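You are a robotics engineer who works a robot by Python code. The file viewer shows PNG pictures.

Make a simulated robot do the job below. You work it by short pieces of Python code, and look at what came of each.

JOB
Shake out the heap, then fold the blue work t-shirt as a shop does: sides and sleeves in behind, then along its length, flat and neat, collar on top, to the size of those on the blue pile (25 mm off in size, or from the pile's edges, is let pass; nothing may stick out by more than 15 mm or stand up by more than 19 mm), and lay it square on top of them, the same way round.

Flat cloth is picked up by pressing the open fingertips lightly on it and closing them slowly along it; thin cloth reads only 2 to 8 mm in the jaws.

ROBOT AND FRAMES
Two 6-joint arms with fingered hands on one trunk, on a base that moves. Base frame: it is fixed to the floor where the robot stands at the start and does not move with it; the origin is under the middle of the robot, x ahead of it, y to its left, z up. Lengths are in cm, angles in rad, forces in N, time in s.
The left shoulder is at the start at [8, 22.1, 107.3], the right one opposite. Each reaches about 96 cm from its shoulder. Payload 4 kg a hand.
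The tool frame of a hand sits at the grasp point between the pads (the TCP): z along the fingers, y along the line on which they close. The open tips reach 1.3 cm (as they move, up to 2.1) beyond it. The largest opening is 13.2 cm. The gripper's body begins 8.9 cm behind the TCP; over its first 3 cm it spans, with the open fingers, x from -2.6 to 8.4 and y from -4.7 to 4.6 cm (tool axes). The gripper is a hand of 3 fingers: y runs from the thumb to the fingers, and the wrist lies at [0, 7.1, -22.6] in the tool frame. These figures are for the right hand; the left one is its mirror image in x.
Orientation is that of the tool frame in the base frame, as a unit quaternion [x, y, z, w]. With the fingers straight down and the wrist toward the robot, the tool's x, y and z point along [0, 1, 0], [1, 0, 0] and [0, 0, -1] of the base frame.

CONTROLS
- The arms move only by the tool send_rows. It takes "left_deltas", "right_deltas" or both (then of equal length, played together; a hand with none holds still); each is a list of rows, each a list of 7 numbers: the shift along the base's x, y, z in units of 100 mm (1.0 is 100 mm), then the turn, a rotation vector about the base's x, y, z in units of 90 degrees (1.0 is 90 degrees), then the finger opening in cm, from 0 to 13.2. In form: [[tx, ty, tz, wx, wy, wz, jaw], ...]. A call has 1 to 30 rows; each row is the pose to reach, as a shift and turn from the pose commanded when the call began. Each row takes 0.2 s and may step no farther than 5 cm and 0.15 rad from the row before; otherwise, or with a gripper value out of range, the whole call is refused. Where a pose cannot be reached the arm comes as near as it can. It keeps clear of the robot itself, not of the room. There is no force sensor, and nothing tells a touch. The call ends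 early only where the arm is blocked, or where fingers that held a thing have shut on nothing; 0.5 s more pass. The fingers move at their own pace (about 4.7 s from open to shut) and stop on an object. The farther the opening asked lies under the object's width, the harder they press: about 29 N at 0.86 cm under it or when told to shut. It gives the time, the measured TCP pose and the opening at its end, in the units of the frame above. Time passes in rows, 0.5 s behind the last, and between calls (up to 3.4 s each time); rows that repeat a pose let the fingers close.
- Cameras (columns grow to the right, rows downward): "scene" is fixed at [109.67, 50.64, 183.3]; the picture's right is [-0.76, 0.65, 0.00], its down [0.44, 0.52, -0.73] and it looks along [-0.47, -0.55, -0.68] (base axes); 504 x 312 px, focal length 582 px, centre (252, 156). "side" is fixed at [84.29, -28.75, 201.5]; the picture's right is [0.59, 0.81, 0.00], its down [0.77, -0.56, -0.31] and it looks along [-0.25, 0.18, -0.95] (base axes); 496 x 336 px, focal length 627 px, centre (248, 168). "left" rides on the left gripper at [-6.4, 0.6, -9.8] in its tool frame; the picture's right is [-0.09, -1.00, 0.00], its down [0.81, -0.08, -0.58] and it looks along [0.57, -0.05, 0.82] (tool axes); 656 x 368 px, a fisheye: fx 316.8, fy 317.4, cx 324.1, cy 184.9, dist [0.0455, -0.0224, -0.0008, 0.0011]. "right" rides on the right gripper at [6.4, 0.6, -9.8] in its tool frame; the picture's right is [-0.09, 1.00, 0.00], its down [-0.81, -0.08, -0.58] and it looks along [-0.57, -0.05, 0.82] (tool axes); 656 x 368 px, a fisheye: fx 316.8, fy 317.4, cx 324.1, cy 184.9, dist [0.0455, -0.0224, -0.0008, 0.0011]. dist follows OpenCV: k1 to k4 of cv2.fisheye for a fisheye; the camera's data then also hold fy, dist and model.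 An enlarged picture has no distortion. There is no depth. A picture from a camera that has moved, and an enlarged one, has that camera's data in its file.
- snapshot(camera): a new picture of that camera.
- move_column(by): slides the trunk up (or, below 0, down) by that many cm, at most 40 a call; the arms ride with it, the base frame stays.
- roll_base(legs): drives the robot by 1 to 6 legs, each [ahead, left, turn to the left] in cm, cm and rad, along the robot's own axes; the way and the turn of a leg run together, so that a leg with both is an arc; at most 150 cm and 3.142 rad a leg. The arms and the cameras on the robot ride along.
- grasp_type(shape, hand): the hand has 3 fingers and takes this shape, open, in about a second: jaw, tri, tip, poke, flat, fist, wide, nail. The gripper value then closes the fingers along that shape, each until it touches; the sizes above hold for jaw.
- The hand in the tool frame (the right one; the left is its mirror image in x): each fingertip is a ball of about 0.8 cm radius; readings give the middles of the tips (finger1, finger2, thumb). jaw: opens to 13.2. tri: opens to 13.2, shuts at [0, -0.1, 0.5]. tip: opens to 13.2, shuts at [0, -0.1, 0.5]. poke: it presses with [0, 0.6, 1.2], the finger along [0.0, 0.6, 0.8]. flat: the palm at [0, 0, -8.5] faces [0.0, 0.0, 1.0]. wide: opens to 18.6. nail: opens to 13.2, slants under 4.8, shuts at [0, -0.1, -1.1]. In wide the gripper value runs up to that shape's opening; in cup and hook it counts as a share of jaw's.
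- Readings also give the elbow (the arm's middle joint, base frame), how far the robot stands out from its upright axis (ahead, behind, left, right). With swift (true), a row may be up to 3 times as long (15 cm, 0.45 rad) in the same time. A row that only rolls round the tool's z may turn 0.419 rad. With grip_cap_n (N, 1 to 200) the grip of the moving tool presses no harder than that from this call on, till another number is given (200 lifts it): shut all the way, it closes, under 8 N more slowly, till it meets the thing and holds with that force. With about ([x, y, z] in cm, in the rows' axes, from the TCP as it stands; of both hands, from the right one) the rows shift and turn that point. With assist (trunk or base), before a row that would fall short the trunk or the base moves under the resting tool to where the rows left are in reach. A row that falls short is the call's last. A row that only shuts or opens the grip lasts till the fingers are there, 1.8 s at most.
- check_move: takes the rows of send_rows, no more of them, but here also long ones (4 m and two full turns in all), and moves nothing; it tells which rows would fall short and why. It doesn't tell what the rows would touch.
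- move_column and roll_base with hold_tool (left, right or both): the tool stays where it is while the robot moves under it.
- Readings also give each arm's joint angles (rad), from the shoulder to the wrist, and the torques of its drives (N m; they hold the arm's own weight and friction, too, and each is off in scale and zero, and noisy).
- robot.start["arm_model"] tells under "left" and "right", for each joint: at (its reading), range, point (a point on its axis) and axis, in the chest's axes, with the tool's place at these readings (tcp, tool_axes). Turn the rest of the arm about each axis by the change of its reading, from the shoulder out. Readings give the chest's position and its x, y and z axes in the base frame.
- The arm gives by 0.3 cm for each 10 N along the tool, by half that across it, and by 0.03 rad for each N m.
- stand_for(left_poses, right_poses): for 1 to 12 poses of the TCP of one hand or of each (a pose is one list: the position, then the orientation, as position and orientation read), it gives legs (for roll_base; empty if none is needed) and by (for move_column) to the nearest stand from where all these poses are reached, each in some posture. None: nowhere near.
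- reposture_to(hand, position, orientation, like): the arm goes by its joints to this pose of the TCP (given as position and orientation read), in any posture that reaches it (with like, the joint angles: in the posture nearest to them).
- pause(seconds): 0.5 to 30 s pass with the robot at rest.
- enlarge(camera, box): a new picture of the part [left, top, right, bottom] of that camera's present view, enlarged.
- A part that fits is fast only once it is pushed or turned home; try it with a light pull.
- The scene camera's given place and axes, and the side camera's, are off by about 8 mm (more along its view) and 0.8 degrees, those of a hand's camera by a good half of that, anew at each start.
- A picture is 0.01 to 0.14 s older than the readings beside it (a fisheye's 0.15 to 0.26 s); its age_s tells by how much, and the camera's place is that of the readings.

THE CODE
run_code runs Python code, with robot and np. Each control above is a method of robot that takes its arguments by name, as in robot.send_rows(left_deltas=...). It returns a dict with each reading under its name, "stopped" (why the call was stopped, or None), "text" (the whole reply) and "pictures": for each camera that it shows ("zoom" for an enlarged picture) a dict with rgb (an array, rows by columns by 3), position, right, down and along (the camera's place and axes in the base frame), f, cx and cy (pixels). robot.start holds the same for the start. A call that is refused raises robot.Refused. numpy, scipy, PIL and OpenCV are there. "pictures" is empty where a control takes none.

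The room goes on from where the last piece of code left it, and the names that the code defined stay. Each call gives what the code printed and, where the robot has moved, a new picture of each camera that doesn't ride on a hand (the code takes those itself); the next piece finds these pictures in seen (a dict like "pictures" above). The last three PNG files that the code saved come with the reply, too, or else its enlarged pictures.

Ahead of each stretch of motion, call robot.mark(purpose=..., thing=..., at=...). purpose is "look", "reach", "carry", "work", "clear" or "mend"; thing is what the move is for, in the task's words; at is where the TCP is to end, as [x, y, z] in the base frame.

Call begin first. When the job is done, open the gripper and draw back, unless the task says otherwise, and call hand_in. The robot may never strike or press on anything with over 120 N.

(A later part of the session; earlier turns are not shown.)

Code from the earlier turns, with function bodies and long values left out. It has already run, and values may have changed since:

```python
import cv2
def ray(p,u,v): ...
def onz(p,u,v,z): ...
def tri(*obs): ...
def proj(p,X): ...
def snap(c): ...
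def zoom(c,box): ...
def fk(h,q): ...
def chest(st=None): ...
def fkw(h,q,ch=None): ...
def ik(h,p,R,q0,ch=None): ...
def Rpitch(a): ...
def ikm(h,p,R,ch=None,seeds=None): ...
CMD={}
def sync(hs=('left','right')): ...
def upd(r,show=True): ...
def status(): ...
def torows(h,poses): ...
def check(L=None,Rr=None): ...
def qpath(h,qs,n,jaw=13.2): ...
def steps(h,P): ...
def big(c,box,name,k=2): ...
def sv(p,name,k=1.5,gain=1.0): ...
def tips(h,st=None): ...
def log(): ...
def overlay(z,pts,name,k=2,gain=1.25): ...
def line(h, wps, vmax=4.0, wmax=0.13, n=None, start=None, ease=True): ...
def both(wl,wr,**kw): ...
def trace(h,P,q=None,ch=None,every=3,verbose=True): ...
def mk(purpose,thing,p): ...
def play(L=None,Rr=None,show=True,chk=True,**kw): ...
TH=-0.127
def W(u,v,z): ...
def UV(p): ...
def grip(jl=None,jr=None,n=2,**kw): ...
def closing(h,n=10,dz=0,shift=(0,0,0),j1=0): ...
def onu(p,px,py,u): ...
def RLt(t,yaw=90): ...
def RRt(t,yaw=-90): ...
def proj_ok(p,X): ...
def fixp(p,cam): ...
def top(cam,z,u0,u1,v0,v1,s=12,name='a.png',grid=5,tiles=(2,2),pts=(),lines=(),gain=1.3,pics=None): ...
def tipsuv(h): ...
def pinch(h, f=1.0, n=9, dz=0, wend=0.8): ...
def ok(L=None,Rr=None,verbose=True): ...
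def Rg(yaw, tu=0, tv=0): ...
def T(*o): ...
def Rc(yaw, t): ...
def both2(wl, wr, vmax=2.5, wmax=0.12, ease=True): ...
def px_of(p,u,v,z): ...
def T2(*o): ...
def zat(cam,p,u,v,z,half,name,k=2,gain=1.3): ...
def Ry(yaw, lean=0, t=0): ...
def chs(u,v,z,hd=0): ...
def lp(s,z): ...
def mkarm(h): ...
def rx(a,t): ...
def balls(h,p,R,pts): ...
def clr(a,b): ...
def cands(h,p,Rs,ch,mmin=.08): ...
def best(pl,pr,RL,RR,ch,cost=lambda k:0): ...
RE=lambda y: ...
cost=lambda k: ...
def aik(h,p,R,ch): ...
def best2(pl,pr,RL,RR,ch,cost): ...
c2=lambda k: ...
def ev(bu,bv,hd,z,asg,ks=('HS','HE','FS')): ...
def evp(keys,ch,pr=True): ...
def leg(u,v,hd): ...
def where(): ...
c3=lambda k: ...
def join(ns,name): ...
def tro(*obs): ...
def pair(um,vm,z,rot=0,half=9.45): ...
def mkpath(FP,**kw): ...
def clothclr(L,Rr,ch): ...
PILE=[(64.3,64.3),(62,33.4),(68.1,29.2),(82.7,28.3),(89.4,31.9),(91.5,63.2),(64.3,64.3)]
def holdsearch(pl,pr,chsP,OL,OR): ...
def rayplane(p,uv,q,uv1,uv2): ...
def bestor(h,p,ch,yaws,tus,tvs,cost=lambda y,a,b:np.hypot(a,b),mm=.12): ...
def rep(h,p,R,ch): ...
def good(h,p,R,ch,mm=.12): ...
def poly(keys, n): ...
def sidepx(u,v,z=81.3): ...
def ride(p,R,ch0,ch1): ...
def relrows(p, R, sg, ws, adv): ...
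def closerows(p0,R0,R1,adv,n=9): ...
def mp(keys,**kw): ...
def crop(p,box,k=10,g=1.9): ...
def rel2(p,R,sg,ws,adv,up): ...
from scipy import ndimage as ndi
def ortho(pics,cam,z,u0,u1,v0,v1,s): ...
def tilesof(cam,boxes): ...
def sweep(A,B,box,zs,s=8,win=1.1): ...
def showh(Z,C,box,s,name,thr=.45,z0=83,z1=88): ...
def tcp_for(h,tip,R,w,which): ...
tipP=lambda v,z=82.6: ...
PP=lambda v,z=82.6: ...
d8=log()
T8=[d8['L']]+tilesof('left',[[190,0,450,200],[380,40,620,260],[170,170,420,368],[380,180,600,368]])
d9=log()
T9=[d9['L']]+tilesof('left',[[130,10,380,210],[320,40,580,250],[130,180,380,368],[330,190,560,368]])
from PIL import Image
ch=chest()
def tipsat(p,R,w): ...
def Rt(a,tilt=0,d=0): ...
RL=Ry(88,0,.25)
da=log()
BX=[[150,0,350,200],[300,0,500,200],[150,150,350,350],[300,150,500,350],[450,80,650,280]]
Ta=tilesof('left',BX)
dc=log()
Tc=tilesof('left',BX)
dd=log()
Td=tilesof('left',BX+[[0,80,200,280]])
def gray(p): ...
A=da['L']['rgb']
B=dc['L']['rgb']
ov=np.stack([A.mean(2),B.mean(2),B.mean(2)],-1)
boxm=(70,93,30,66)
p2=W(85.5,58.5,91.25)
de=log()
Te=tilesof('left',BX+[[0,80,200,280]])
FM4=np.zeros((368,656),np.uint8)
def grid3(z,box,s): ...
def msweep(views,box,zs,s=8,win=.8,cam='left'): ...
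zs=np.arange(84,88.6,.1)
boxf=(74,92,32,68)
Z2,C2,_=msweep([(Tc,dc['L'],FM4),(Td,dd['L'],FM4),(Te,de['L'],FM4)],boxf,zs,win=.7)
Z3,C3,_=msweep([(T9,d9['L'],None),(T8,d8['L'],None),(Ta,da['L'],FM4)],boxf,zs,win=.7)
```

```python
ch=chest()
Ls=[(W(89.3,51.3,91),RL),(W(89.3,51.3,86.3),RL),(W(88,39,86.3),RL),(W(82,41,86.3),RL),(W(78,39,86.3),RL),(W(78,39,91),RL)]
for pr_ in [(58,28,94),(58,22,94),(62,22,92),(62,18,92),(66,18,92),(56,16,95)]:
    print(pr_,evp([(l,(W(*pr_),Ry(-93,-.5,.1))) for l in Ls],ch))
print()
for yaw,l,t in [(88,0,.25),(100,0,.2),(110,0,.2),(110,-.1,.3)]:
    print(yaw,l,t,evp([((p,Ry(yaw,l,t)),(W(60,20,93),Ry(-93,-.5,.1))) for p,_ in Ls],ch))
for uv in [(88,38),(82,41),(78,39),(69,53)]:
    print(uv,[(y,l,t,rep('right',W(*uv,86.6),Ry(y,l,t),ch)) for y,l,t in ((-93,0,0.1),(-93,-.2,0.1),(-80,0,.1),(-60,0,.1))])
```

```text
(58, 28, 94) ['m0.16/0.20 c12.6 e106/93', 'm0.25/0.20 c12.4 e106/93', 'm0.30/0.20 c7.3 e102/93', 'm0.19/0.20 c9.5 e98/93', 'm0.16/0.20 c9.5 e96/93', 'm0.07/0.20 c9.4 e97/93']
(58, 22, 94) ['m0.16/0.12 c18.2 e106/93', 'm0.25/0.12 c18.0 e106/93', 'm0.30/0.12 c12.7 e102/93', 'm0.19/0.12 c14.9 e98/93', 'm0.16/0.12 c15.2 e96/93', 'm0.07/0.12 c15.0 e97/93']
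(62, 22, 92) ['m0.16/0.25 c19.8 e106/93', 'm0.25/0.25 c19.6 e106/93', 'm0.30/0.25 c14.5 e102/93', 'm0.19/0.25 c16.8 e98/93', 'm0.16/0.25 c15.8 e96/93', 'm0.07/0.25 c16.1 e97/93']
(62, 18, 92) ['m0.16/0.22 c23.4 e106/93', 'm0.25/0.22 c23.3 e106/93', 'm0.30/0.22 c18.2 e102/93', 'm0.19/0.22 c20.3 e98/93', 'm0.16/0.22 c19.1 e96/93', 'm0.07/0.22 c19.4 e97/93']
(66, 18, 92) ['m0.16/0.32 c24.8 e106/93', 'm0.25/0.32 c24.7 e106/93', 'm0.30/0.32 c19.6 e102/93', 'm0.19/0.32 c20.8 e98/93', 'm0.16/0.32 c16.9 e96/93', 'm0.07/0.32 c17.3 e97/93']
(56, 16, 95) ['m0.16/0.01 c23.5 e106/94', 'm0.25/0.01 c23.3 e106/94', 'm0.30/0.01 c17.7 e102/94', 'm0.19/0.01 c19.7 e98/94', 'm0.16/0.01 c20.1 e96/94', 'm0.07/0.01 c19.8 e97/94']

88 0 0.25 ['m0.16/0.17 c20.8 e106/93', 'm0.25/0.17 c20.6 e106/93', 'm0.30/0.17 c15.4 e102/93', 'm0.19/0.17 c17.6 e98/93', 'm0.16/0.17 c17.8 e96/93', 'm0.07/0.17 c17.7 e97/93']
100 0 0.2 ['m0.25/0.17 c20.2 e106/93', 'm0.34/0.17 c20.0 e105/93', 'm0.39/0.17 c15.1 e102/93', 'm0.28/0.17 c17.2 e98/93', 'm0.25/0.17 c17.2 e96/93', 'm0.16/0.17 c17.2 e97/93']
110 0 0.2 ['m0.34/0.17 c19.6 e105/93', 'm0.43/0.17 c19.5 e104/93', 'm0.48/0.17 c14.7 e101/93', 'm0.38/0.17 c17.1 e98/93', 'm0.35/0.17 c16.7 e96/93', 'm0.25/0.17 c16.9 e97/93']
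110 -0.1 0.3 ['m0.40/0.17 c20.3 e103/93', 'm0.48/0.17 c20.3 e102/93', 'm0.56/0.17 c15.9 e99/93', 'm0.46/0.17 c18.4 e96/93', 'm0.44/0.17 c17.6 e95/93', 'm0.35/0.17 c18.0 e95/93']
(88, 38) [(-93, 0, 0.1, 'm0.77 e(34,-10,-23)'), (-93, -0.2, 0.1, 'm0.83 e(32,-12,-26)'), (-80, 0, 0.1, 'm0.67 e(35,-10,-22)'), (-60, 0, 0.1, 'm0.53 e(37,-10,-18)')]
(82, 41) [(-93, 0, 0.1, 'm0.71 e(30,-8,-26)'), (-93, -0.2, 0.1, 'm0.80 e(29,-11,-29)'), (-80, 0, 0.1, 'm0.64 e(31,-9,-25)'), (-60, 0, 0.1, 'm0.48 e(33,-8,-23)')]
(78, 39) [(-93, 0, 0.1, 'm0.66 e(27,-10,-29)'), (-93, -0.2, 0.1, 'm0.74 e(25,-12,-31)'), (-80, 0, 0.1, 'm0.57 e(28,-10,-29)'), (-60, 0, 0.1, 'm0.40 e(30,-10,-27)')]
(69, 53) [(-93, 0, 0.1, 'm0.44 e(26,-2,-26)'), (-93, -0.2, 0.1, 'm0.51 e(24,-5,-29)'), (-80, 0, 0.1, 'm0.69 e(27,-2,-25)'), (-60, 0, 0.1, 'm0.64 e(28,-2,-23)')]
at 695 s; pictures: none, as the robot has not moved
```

```python
RL=Ry(92,0,.17)
pA=W(89.2,51.0,86.3)
mk('work','blue work t-shirt',pA)
L,Rr=both2([(W(87.5,55,90.5),Ry(90,0,.21),4.0),(pA+[0,0,3],RL,4.0)],[(W(60,34,95),None,None),(W(62,28,94),None,None)],vmax=2.5)
play(L=L,Rr=Rr,show=False)
def pat(h,p,R,w,up=3,hold=2,vmax=1.2):
    L=line(h,[(p,R,w)],vmax=vmax,ease=False);L+=[L[-1]]*hold
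    play(**{('L' if h=='left' else 'Rr'):L},show=False)
    t=tipsuv(h);print('pat',np.round(UV(p),1),'tips',np.round(t,2).tolist())
pat('left',pA,RL,4.0)
pB=W(88.4,43.0,86.4)
mk('work','blue work t-shirt',pB)
play(L=line('left',[(pA+[0,0,2.2],None,None),((pA+pB)/2+[0,0,3.6],None,None),(pB+[0,0,3],None,None)],vmax=2.0),show=True)
df=log();Tf=tilesof('left',BX+[[0,80,200,280]])
sv(df['L'],'a.png',k=2,gain=1.2);sv(df['R'],'b.png',k=2,gain=1.2)
```

```text
pat [89.2 51.  86.3] tips [[90.4, 54.01, 86.19], [88.04, 53.93, 85.8], [89.34, 48.29, 85.99]]
left [93.11, 31.65, 89.39] w 3.98 q [ 0.01  0.69  0.    1.21  0.74 -1.79  1.54] cmd [93.13 31.46 89.4 ]
right [65.07, 20.11, 93.99] w 1.41 q [-0.39 -0.08  0.    2.28  0.83 -1.29  2.34] cmd [65.05 19.92 94.  ]
t 701.0 chest [23.34, 11.52, 131.03] base [22.91, 11.61, 0.074]
at 701 s; pictures: scene, side, a.png, b.png
```

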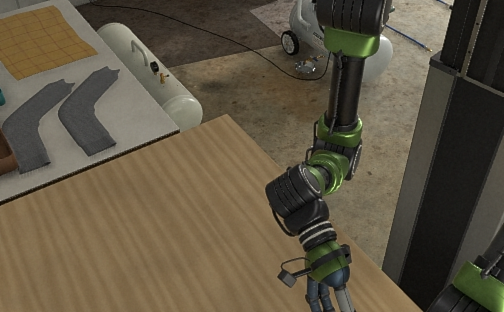

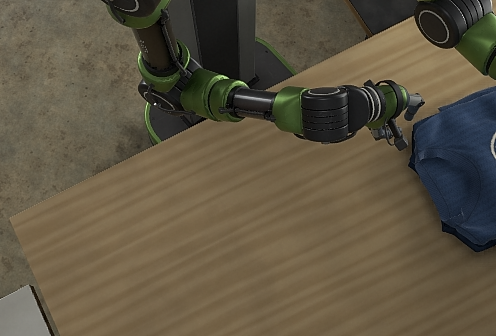

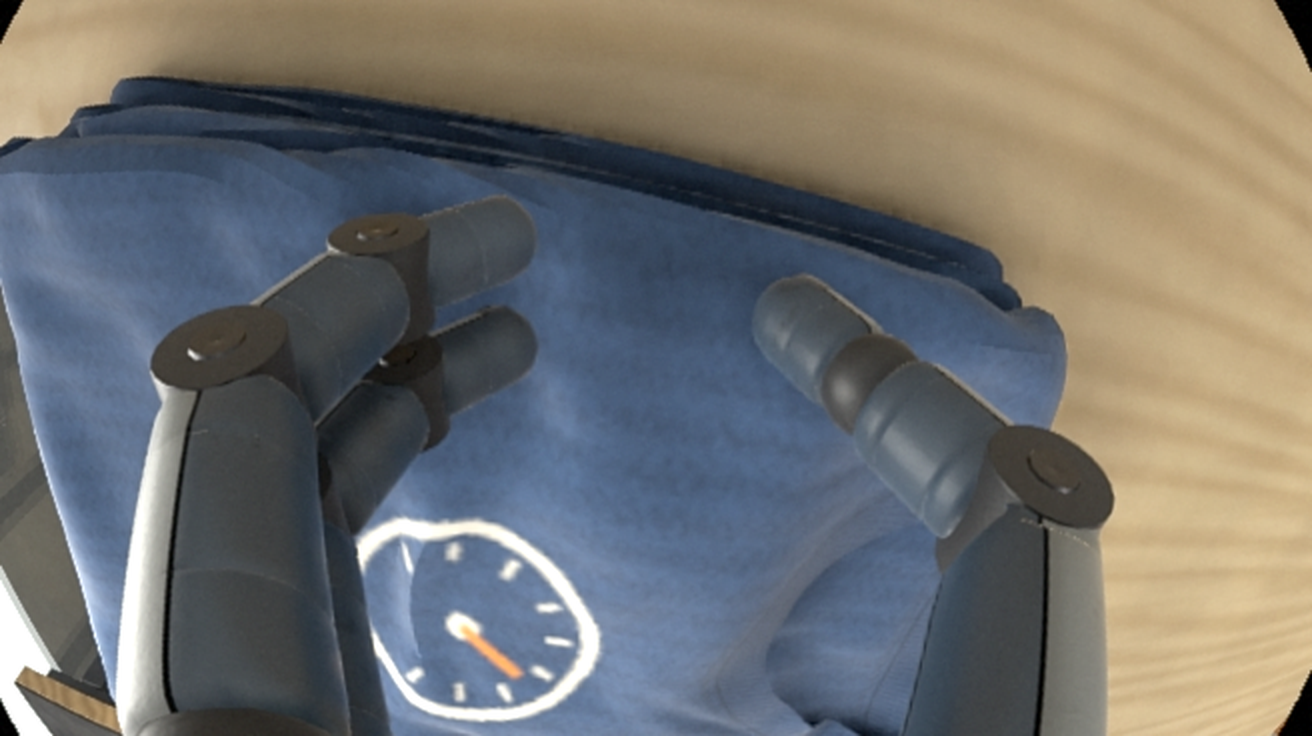

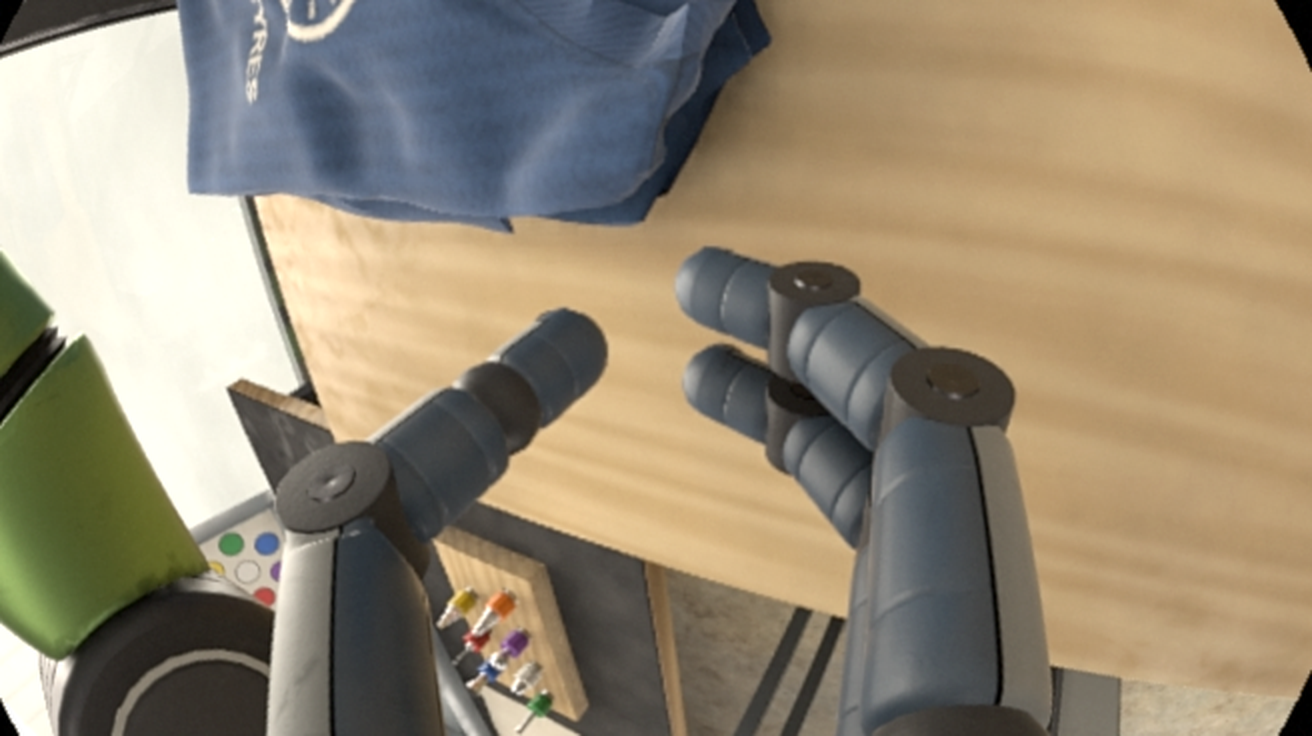

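```python
Tf+=tilesof('left',[[300,200,468,368],[180,200,348,368]])
boxc=(70,91,30,52)
Z2,C2,_=msweep([(Tf,df['L'],FM4),(Td,dd['L'],FM4),(Te,de['L'],FM4),(T9,d9['L'],None)],boxc,zs,win=.7);showh(Z2,C2,boxc,8,'a.png',thr=.2,z0=84,z1=88)
sv(Tf[-2],'b.png',k=1.5,gain=1.8)
sv(zoom('side',[400,100,496,250]),'c.png',k=1.5,gain=1.8)
```

```text
at 701 s; pictures: a.png, b.png, c.png
```

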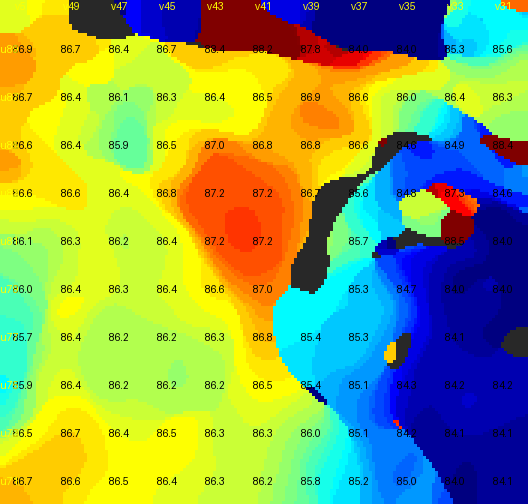

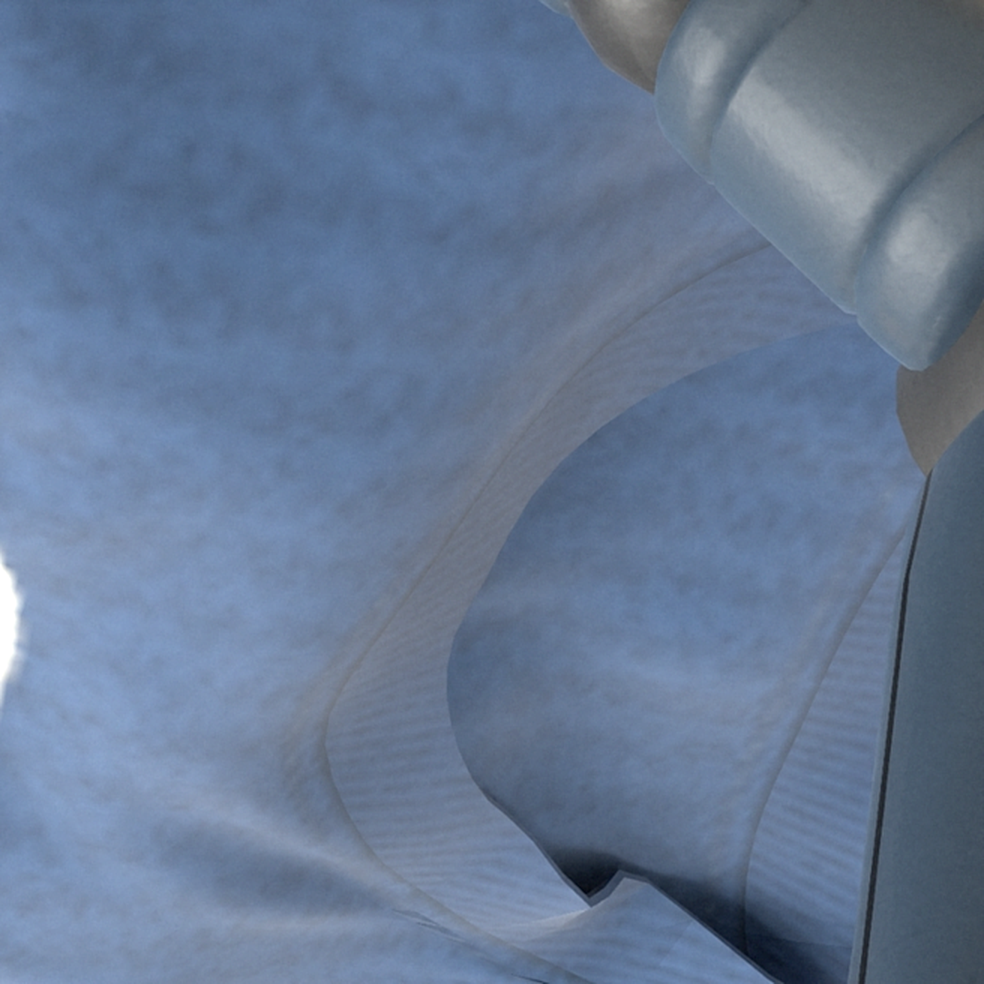

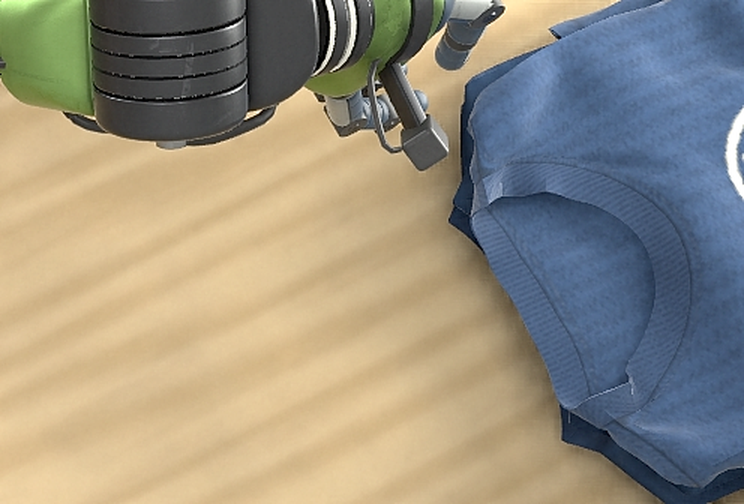

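```python
pB=W(88.2,40.0,86.3)
mk('work','blue work t-shirt',pB)
play(L=line('left',[(pB+[0,0,2.2],None,None),(pB,None,None),(pB,None,None)],vmax=1.2,ease=False),show=False)
print(np.round(tipsuv('left'),2).tolist())
pC=W(82.0,39.3,86.3)
mk('work','blue work t-shirt',pC)
play(L=line('left',[(pB+[0,0,2.2],None,None),((pB+pC)/2+[0,0,3.4],None,None),(pC+[0,0,2.4],None,None)],vmax=2.0)+line('left',[(pC,None,None),(pC,None,None)],vmax=1.0,ease=False,start=[pC+[0,0,2.4],RL,4.0]),show=False)
print(np.round(tipsuv('left'),2).tolist())
mk('clear','blue work t-shirt',pC+[0,0,5])
play(L=line('left',[(pC+[0,0,5],None,None)],vmax=2.0))
dg=log();Tg=tilesof('left',BX+[[0,80,200,280]])
sv(dg['L'],'a.png',k=2,gain=1.2)
```

```text
[[89.39, 42.95, 86.17], [86.98, 42.94, 85.75], [88.32, 37.24, 85.97]]
[[83.16, 42.27, 86.37], [80.76, 42.26, 85.96], [82.1, 36.55, 86.16]]
left [86.34, 28.74, 91.31] w 3.93 q [-0.03  0.52  0.    1.57  0.77 -1.9   1.7 ] cmd [86.32 28.6  91.3 ]
right [65.06, 20.1, 93.99] w 1.41 q [-0.39 -0.08  0.    2.28  0.83 -1.29  2.34] cmd [65.05 19.92 94.  ]
t 706.5 chest [23.31, 11.51, 131.03] base [22.91, 11.61, 0.074]
at 706 s; pictures: scene, side, a.png
```

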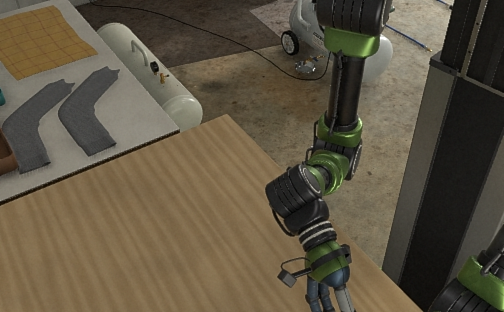

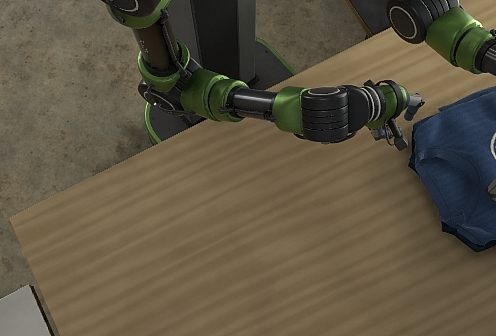

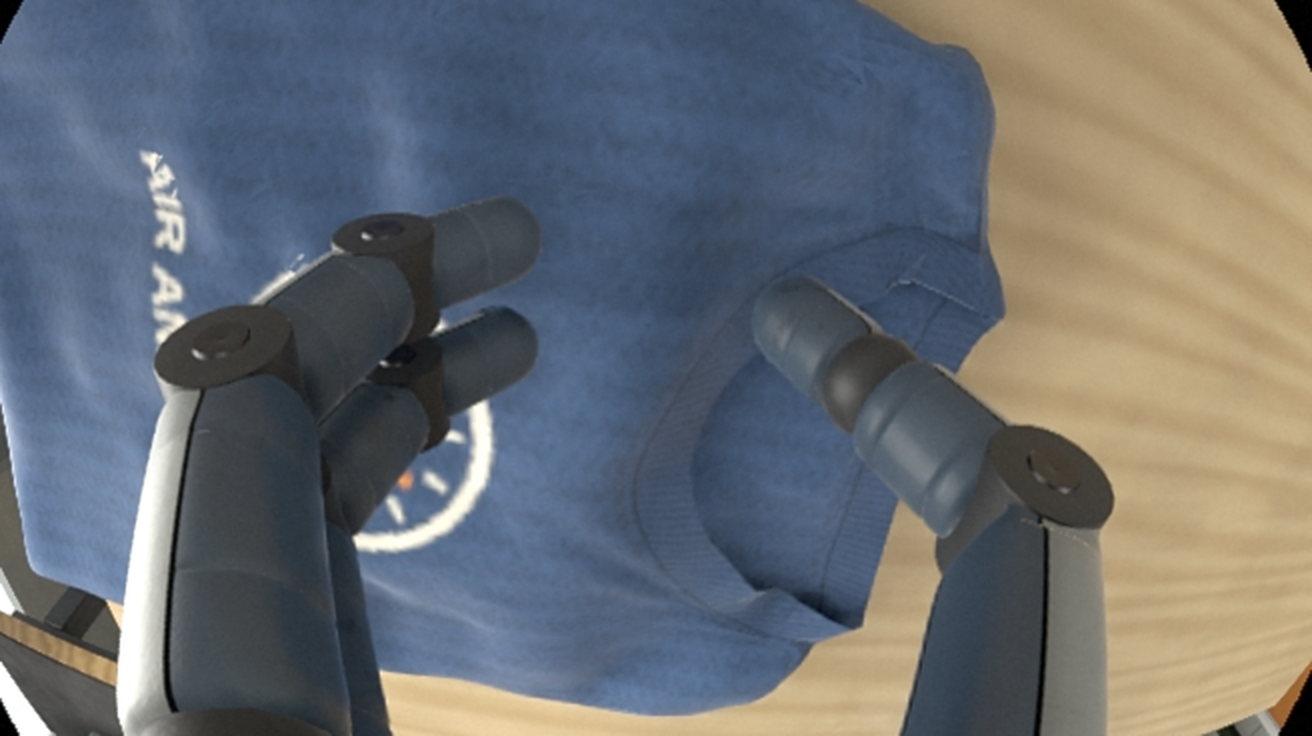

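```python
ch=chest()
Rs_=[(W(75,33.5,85.2),Ry(-93,-.3,0)),(W(69,54,86.3),Ry(-93,-.1,0)),(W(66.5,63,86.5),Ry(-93,-.25,0)),(W(58,49,85),Ry(-100,-.2,.25)),(W(58,43,85),Ry(-100,-.2,.25))]
for pl in [(82,68,98),(80,76,96),(84,76,96),(78,82,96)]:
    for o in [(100,-.2,.4),(120,-.2,.4),(135,-.3,.4),(120,0,.4)]:
        print(pl,o,evp([((W(*pl),Ry(*o)),r_) for r_ in Rs_],ch))
```

```text
(82, 68, 98) (100, -0.2, 0.4) ['m0.05/0.71 c28.9 e106/96', 'm0.05/0.48 c11.7 e106/104', 'm0.05/0.55 c6.4 e106/109', 'm0.05/0.15 c4.8 e106/96', 'm0.05/0.20 c9.2 e106/94']
(82, 68, 98) (120, -0.2, 0.4) ['m0.28/0.71 c28.1 e103/96', 'm0.28/0.48 c11.1 e103/104', 'm0.28/0.55 c6.0 e103/109', 'm0.28/0.15 c2.7 e103/96', 'm0.28/0.20 c6.6 e103/94']
(82, 68, 98) (135, -0.3, 0.4) ['m0.47/0.71 c28.3 e101/96', 'm0.47/0.48 c10.3 e101/104', 'm0.47/0.55 c5.8 e101/109', 'm0.47/0.15 c2.6 e101/96', 'm0.47/0.20 c5.9 e101/94']
(82, 68, 98) (120, 0, 0.4) ['m0.25/0.71 c26.3 e103/96', 'm0.25/0.48 c9.2 e103/104', 'm0.25/0.55 c3.5 e103/109', 'm0.25/0.15 c0.8 e103/96', 'm0.25/0.20 c4.9 e103/94']
(80, 76, 96) (100, -0.2, 0.4) ['m0.05/0.71 c31.7 e110/96', 'm0.05/0.48 c14.9 e110/104', 'm0.05/0.55 c9.8 e110/109', 'm0.05/0.15 c9.6 e110/96', 'm0.05/0.20 c14.6 e110/94']
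(80, 76, 96) (120, -0.2, 0.4) ['m0.26/0.71 c31.4 e105/96', 'm0.26/0.48 c14.6 e105/104', 'm0.26/0.55 c9.7 e105/109', 'm0.26/0.15 c6.6 e105/96', 'm0.26/0.20 c10.8 e105/94']
(80, 76, 96) (135, -0.3, 0.4) ['m0.45/0.71 c31.2 e103/96', 'm0.45/0.48 c14.8 e103/104', 'm0.45/0.55 c9.8 e103/109', 'm0.45/0.15 c5.6 e103/96', 'm0.45/0.20 c9.5 e103/94']
(80, 76, 96) (120, 0, 0.4) ['m0.26/0.71 c29.6 e105/96', 'm0.26/0.48 c13.0 e105/104', 'm0.26/0.55 c7.8 e105/109', 'm0.26/0.15 c4.7 e105/96', 'm0.26/0.20 c8.8 e105/94']
(84, 76, 96) (100, -0.2, 0.4) ['m0.16/0.71 c31.7 e115/96', 'm0.16/0.48 c14.1 e115/104', 'm0.16/0.55 c9.2 e115/109', 'm0.16/0.15 c11.3 e115/96', 'm0.16/0.20 c15.7 e115/94']
(84, 76, 96) (120, -0.2, 0.4) ['m0.34/0.71 c30.8 e108/96', 'm0.34/0.48 c13.3 e108/104', 'm0.34/0.55 c7.9 e108/109', 'm0.34/0.15 c7.1 e108/96', 'm0.34/0.20 c11.5 e108/94']
(84, 76, 96) (135, -0.3, 0.4) ['m0.52/0.71 c30.2 e105/96', 'm0.52/0.48 c13.3 e105/104', 'm0.52/0.55 c8.4 e105/109', 'm0.52/0.15 c5.4 e105/96', 'm0.52/0.20 c9.5 e105/94']
(84, 76, 96) (120, 0, 0.4) ['m0.34/0.71 c28.8 e107/96', 'm0.34/0.48 c11.4 e107/104', 'm0.34/0.55 c5.9 e107/109', 'm0.34/0.15 c4.9 e107/96', 'm0.34/0.20 c9.4 e107/94']
(78, 82, 96) (100, -0.2, 0.4) ['m0.07/0.71 c31.7 e116/96', 'm0.07/0.48 c18.4 e116/104', 'm0.07/0.55 c13.4 e116/109', 'm0.07/0.15 c14.3 e116/96', 'm0.07/0.20 c18.1 e116/94']
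(78, 82, 96) (120, -0.2, 0.4) ['m0.24/0.71 c31.7 e108/96', 'm0.24/0.48 c17.2 e108/104', 'm0.24/0.55 c12.0 e108/109', 'm0.24/0.15 c10.2 e108/96', 'm0.24/0.20 c15.0 e108/94']
(78, 82, 96) (135, -0.3, 0.4) ['m0.42/0.71 c31.7 e105/96', 'm0.42/0.48 c17.4 e105/104', 'm0.42/0.55 c12.8 e105/109', 'm0.42/0.15 c8.9 e105/96', 'm0.42/0.20 c13.1 e105/94']
(78, 82, 96) (120, 0, 0.4) ['m0.25/0.71 c31.7 e107/96', 'm0.25/0.48 c15.5 e107/104', 'm0.25/0.55 c10.4 e107/109', 'm0.25/0.15 c8.3 e107/96', 'm0.25/0.20 c12.6 e107/94']
at 706 s; pictures: none, as the robot has not moved
```

```python
FB=[[0,0,260,260],[200,0,460,260],[396,0,656,260],[100,150,318,368],[220,150,438,368],[340,150,558,368]]
mk('clear','blue work t-shirt',W(81,80,96))
Rv=Ry(100,-.1,.3)
play(L=line('left',[(W(83,46,98),Rv,12.5)],vmax=1.0,n=14),show=False)
dh=log();Th=tilesof('left',FB)
play(L=line('left',[(W(83,54,98),Rv,12.5)],vmax=2.5),show=False)
di=log();Ti=tilesof('left',FB)
play(L=line('left',[(W(83,65,98),Rv,12.5)],vmax=2.5),show=True)
dj=log();Tj=tilesof('left',FB)
sv(dh['L'],'a.png',k=2,gain=1.2);sv(dj['L'],'b.png',k=2,gain=1.2)
```

```text
left [90.51, 54.17, 97.96] w 12.68 q [ 0.42  0.77  0.    1.27  0.94 -1.98  1.44] cmd [90.56 53.96 98.  ]
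right [65.06, 20.18, 93.98] w 1.41 q [-0.39 -0.08  0.    2.28  0.83 -1.29  2.34] cmd [65.05 19.92 94.  ]
t 713.0 chest [23.32, 11.62, 131.03] base [22.91, 11.61, 0.074]
at 713 s; pictures: scene, side, a.png, b.png
```

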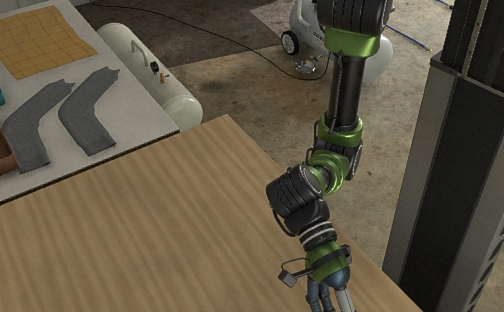

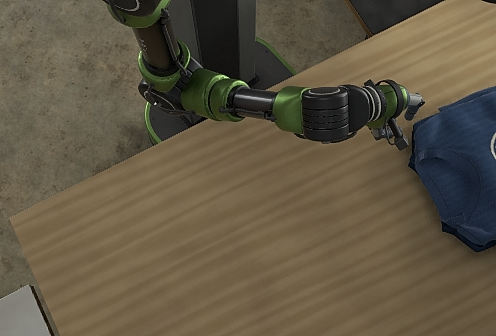

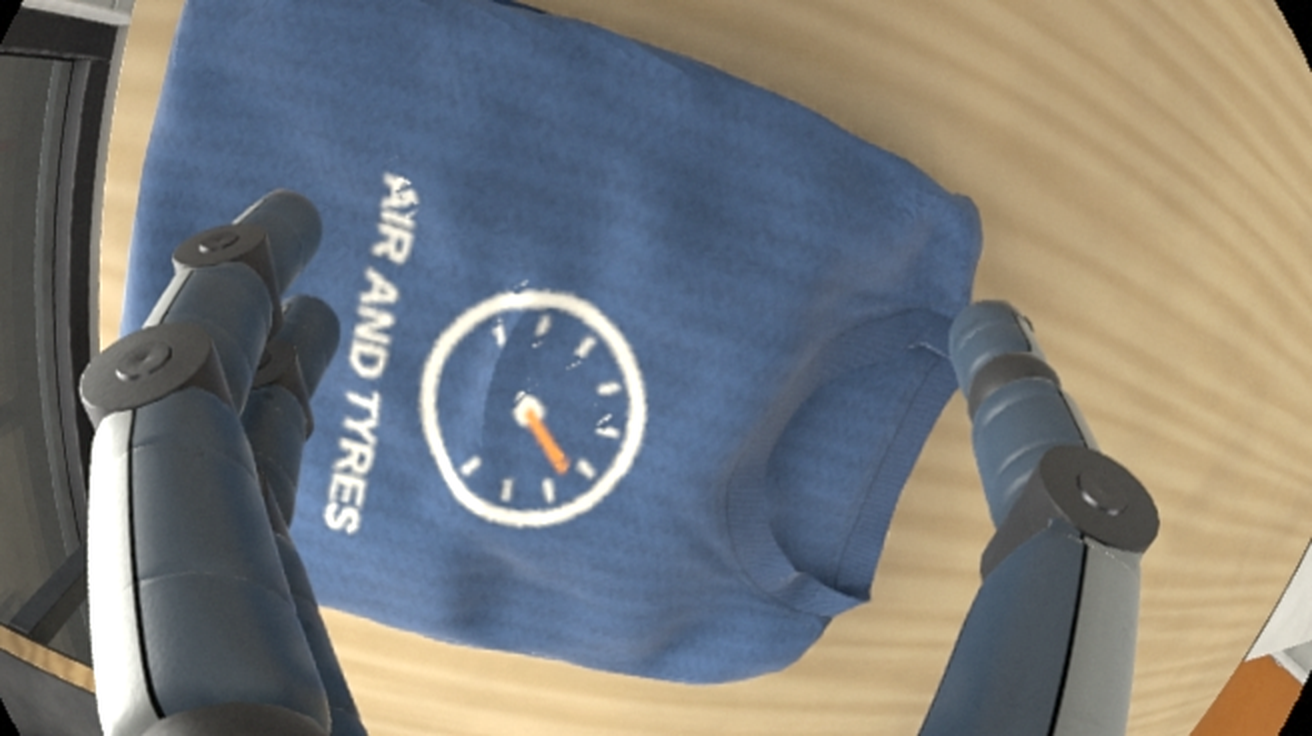

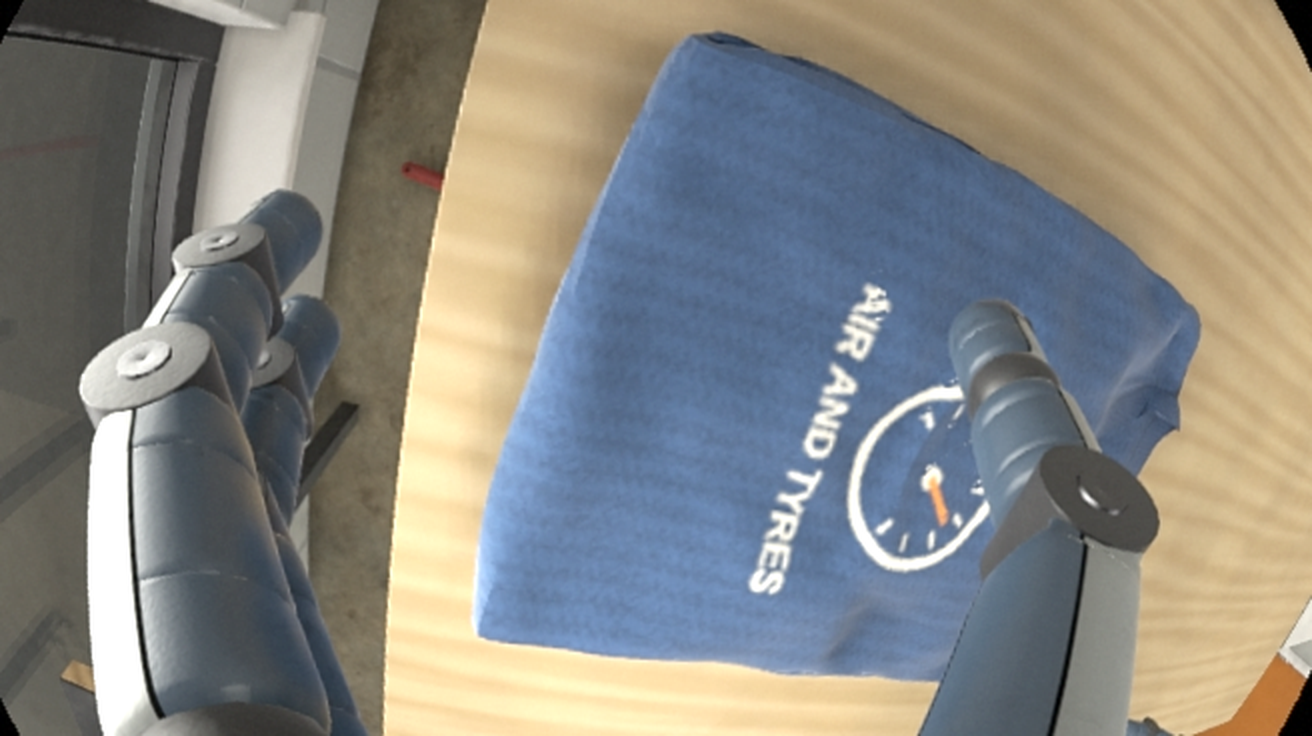

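```python
FM12=np.zeros((368,656),np.uint8)
for pg in ([(80,736),(70,370),(130,320),(165,255),(260,185),(305,188),(332,235),(320,285),(352,320),(345,365),(322,430),(305,535),(378,736)],[(940,320),(975,292),(1025,298),(1075,400),(1105,440),(1170,505),(1150,736),(910,736),(975,560),(985,510)]):
    cv2.fillPoly(FM12,[np.array(pg,np.int32)//2],1)
box=(61,93,26,70);zs=np.arange(83.3,88.6,.1)
Zh,Ch,_=msweep([(Th,dh['L'],FM12),(Ti,di['L'],FM12),(Tj,dj['L'],FM12)],box,zs,win=.8);showh(Zh,Ch,box,8,'a.png',thr=.25,z0=84,z1=88)
print(UV(np.array(dj['L']['position'])),UV(np.array(dh['L']['position'])))
top('left',85.0,58,96,55,75,s=24,name='b.png',lines=[PILE],grid=1,pics=Tj)
top('left',84.2,58,96,22,42,s=24,name='c.png',lines=[PILE],grid=1,pics=Th)
```

```text
[ 85.77  67.41 109.07] [ 85.84  48.32 109.14]
at 713 s; pictures: a.png, b.png, c.png
```

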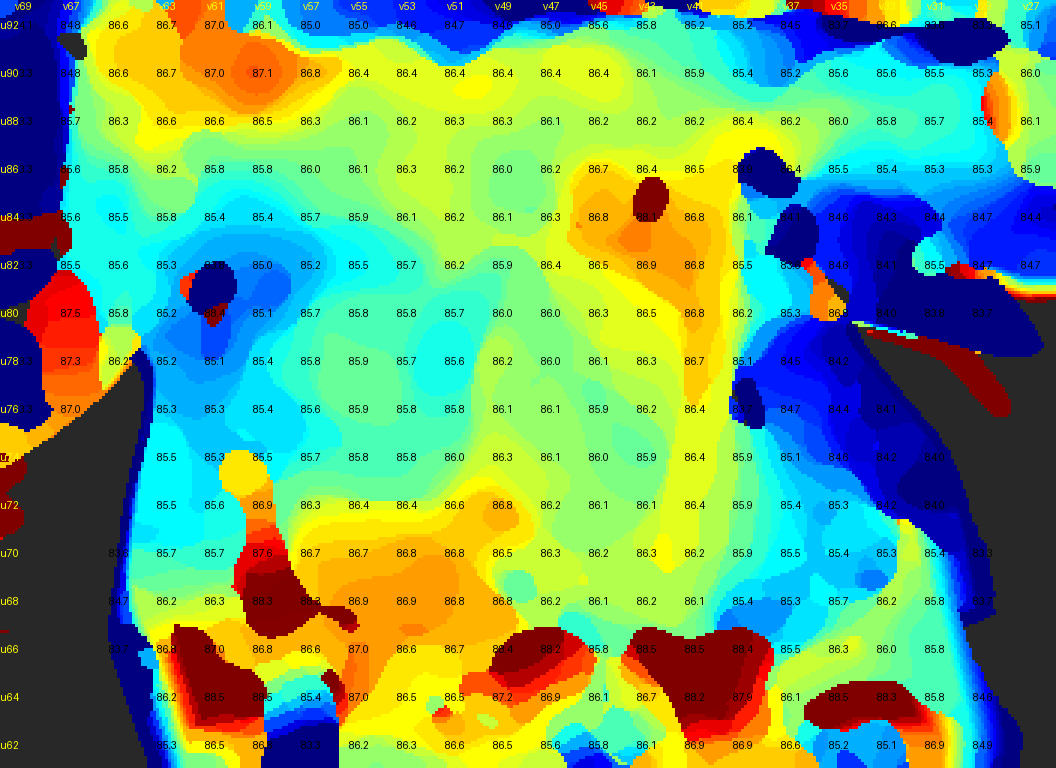

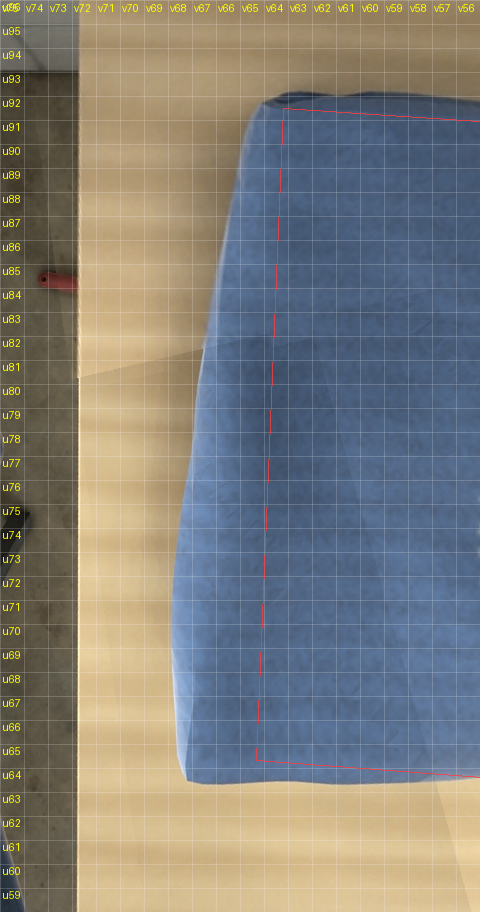

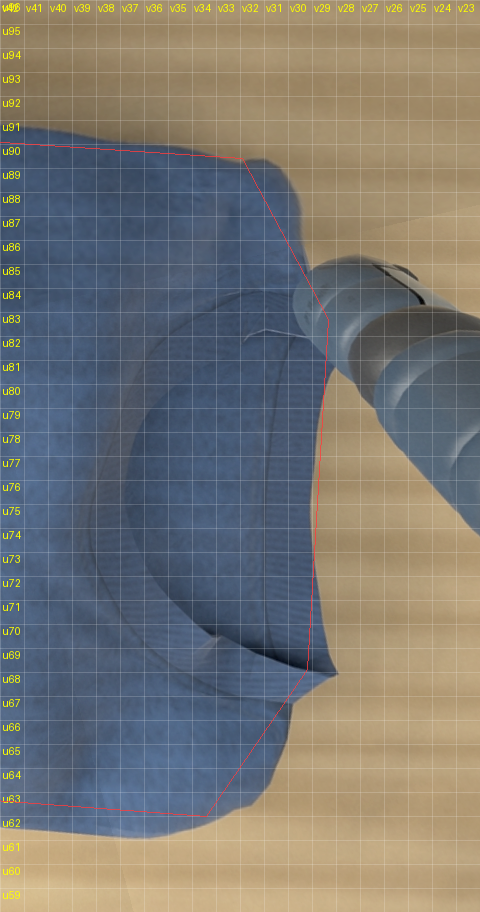

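```python
ch=chest()
for yaw in (-4,-20,-40,176,160,-160):
    print(yaw,[(l,t,rep('right',W(75.5,30.3,85.3),Ry(yaw,l,t),ch)) for l,t in ((0,0),(0,.3),(0,-.3),(0,.5),(0,-.5))])
```

```text
-4 [(0, 0, 'm-0.27 e(31,-11,-26)'), (0, 0.3, 'm-0.19 e(29,-14,-30)'), (0, -0.3, 'm-0.27 e(34,-7,-21)'), (0, 0.5, 'm-0.13 e(27,-16,-31)'), (0, -0.5, 'X')]
-20 [(0, 0, 'm-0.15 e(30,-12,-28)'), (0, 0.3, 'm-0.04 e(26,-15,-31)'), (0, -0.3, 'm-0.18 e(34,-8,-22)'), (0, 0.5, 'm0.05 e(24,-17,-33)'), (0, -0.5, 'X')]
-40 [(0, 0, 'm0.02 e(29,-13,-29)'), (0, 0.3, 'm0.17 e(24,-16,-33)'), (0, -0.3, 'm-0.04 e(34,-10,-24)'), (0, 0.5, 'm0.30 e(20,-17,-35)'), (0, -0.5, 'X')]
176 [(0, 0, 'm0.51 e(22,-11,-33)'), (0, 0.3, 'm0.68 e(19,-15,-35)'), (0, -0.3, 'm0.40 e(24,-8,-30)'), (0, 0.5, 'm0.74 e(16,-17,-36)'), (0, -0.5, 'm0.36 e(26,-5,-28)')]
160 [(0, 0, 'm0.38 e(23,-10,-32)'), (0, 0.3, 'm0.57 e(19,-14,-35)'), (0, -0.3, 'm0.27 e(26,-6,-28)'), (0, 0.5, 'm0.73 e(16,-17,-36)'), (0, -0.5, 'm0.23 e(29,-4,-25)')]
-160 [(0, 0, 'm0.24 e(21,-13,-34)'), (0, 0.3, 'm0.22 e(22,-10,-32)'), (0, -0.3, 'm0.25 e(20,-16,-35)'), (0, 0.5, 'm0.21 e(22,-8,-31)'), (0, -0.5, 'm0.24 e(19,-17,-35)')]
at 713 s; pictures: none, as the robot has not moved
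```

```python
Rc=Ry(-94,-.5,0)
pn=tcp_for('right',W(70.0,30.9,84.8),Rc,1.4,'fm')
print(tipsat(pn,Rc,1.4))
mk('reach','collar of the blue work t-shirt',pn+[0,0,2.5])
L,Rr=both2([(W(81,80,96),Ry(112,-.2,.4),12.5)],[(pn+[0,0,2.5],Rc,1.4)],vmax=2.2)
play(L=L,Rr=Rr)
dk=log();print(np.round(tipsuv('right'),2).tolist())
sv(dk['R'],'a.png',k=2,gain=1.2);sv(dk['L'],'b.png',k=2,gain=1.2)
SB=[400,100,496,250];sk=zoom('side',SB);sv(sk,'c.png',k=1.5,gain=1.8)
```

```text
[[71.2  30.82 84.8 ]
 [68.8  30.98 84.8 ]
 [70.18 33.48 86.33]]
left [90.46, 69.31, 95.98] w 12.68 q [ 0.65  0.92  0.    0.87  1.   -1.8   1.2 ] cmd [90.48 69.1  96.  ]
right [73.52, 23.06, 88.46] w 1.41 q [-0.34  0.11  0.    1.89  0.94 -1.23  2.22] cmd [73.56 22.84 88.46]
t 715.7 chest [23.36, 11.68, 131.03] base [22.91, 11.61, 0.074]
[[71.16, 31.01, 87.16], [68.69, 31.22, 87.15], [70.06, 33.76, 88.83]]
at 716 s; pictures: scene, side, a.png, b.png, c.png
```

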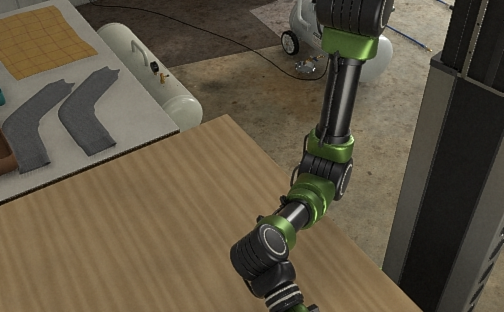

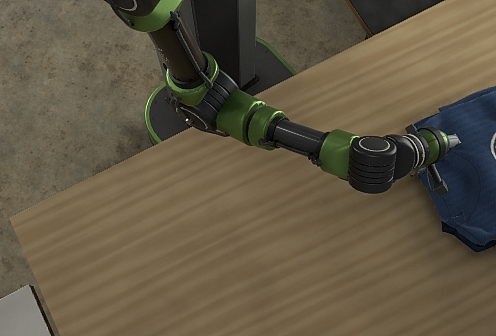

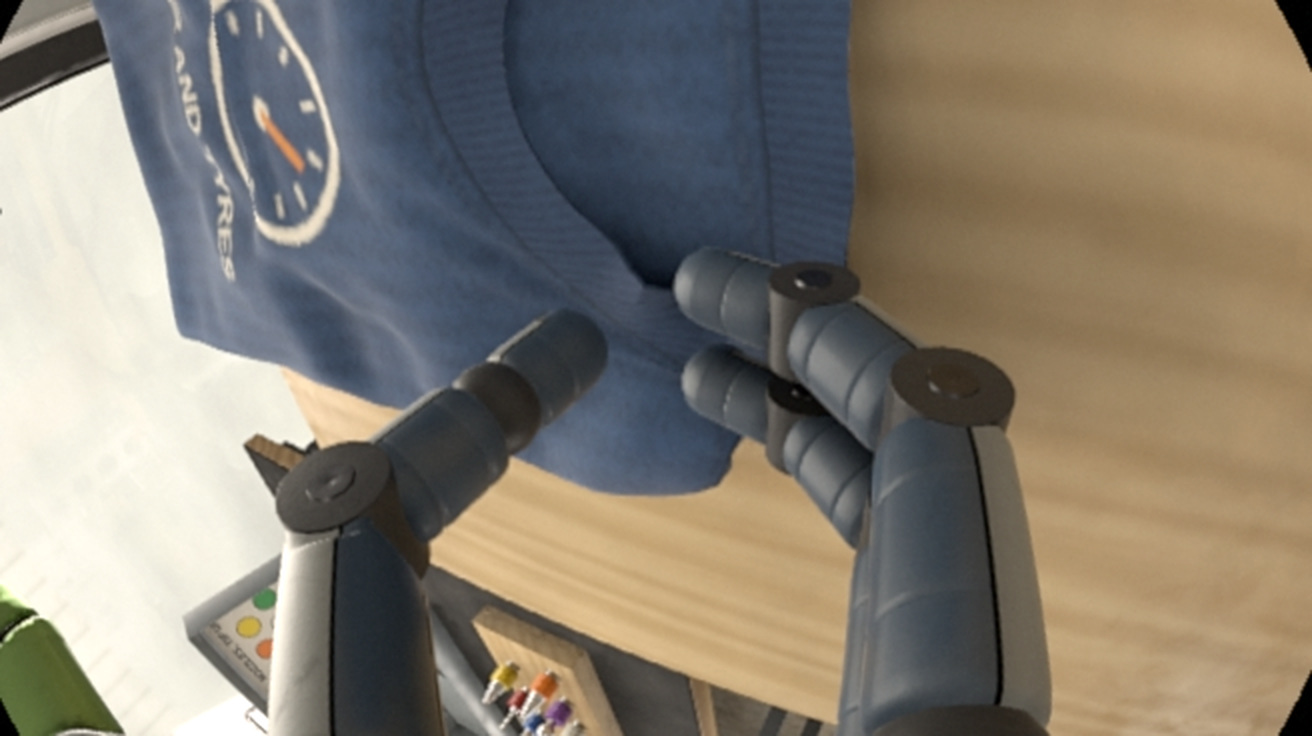

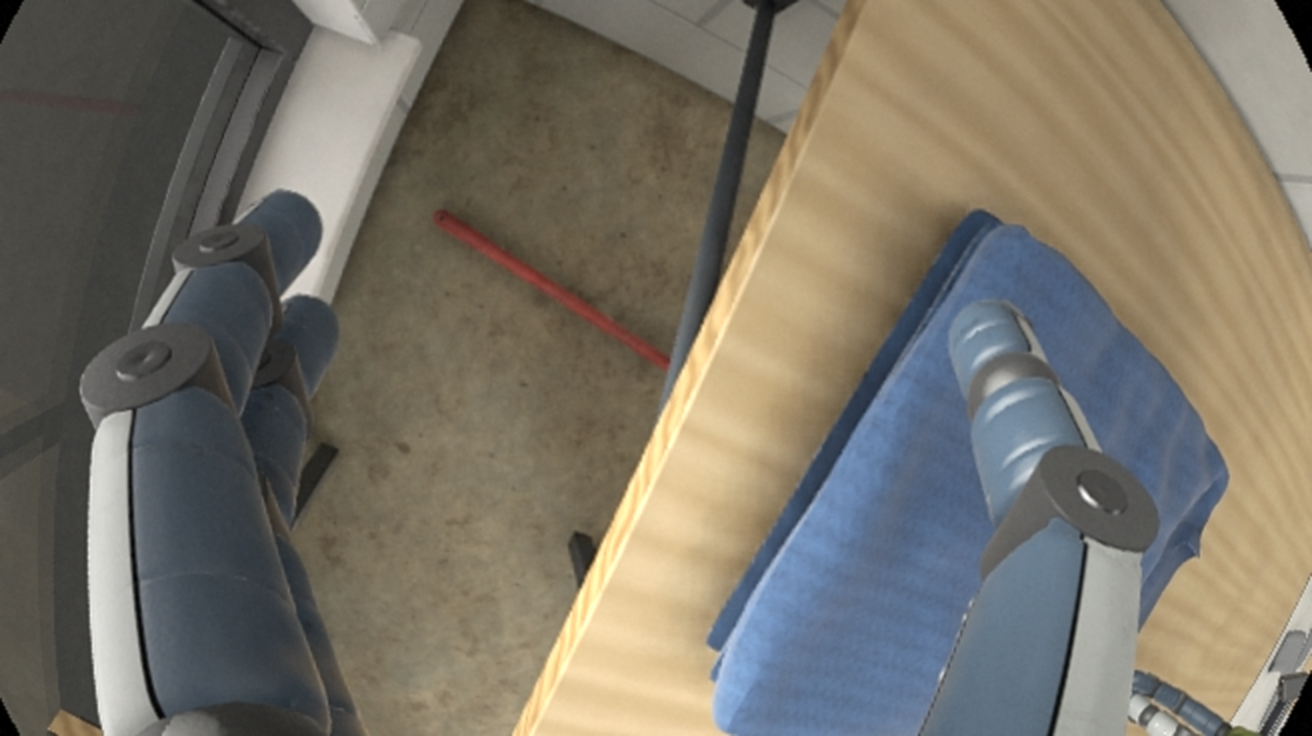

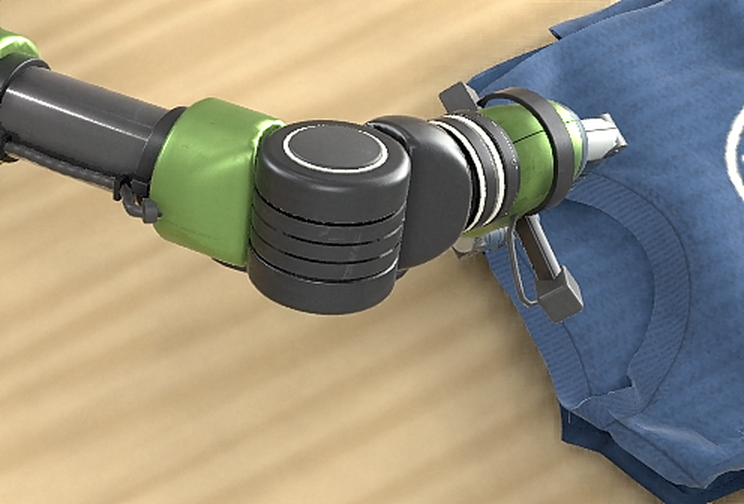

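```python
LB=[320,90,520,368];lk=zoom('left',LB)
mk('work','collar of the blue work t-shirt',pn+W(0,1.2,0))
p1=pn+W(0,-.3,.2)
play(Rr=line('right',[(p1,None,None)],vmax=.8))
print(np.round(tipsuv('right'),2).tolist())
dl=log();sv(dl['R'],'a.png',k=2,gain=1.2)
```

```text
left [90.44, 69.34, 95.99] w 12.68 q [ 0.65  0.92  0.    0.87  1.   -1.8   1.2 ] cmd [90.48 69.1  96.  ]
right [73.55, 22.78, 86.22] w 1.43 q [-0.33  0.09  0.    1.84  0.97 -1.2   2.16] cmd [73.52 22.54 86.16]
t 716.8 chest [23.34, 11.68, 131.04] base [22.91, 11.61, 0.074]
[[71.23, 30.74, 84.92], [68.77, 30.92, 85.05], [70.12, 33.49, 86.59]]
at 717 s; pictures: scene, side, a.png
```

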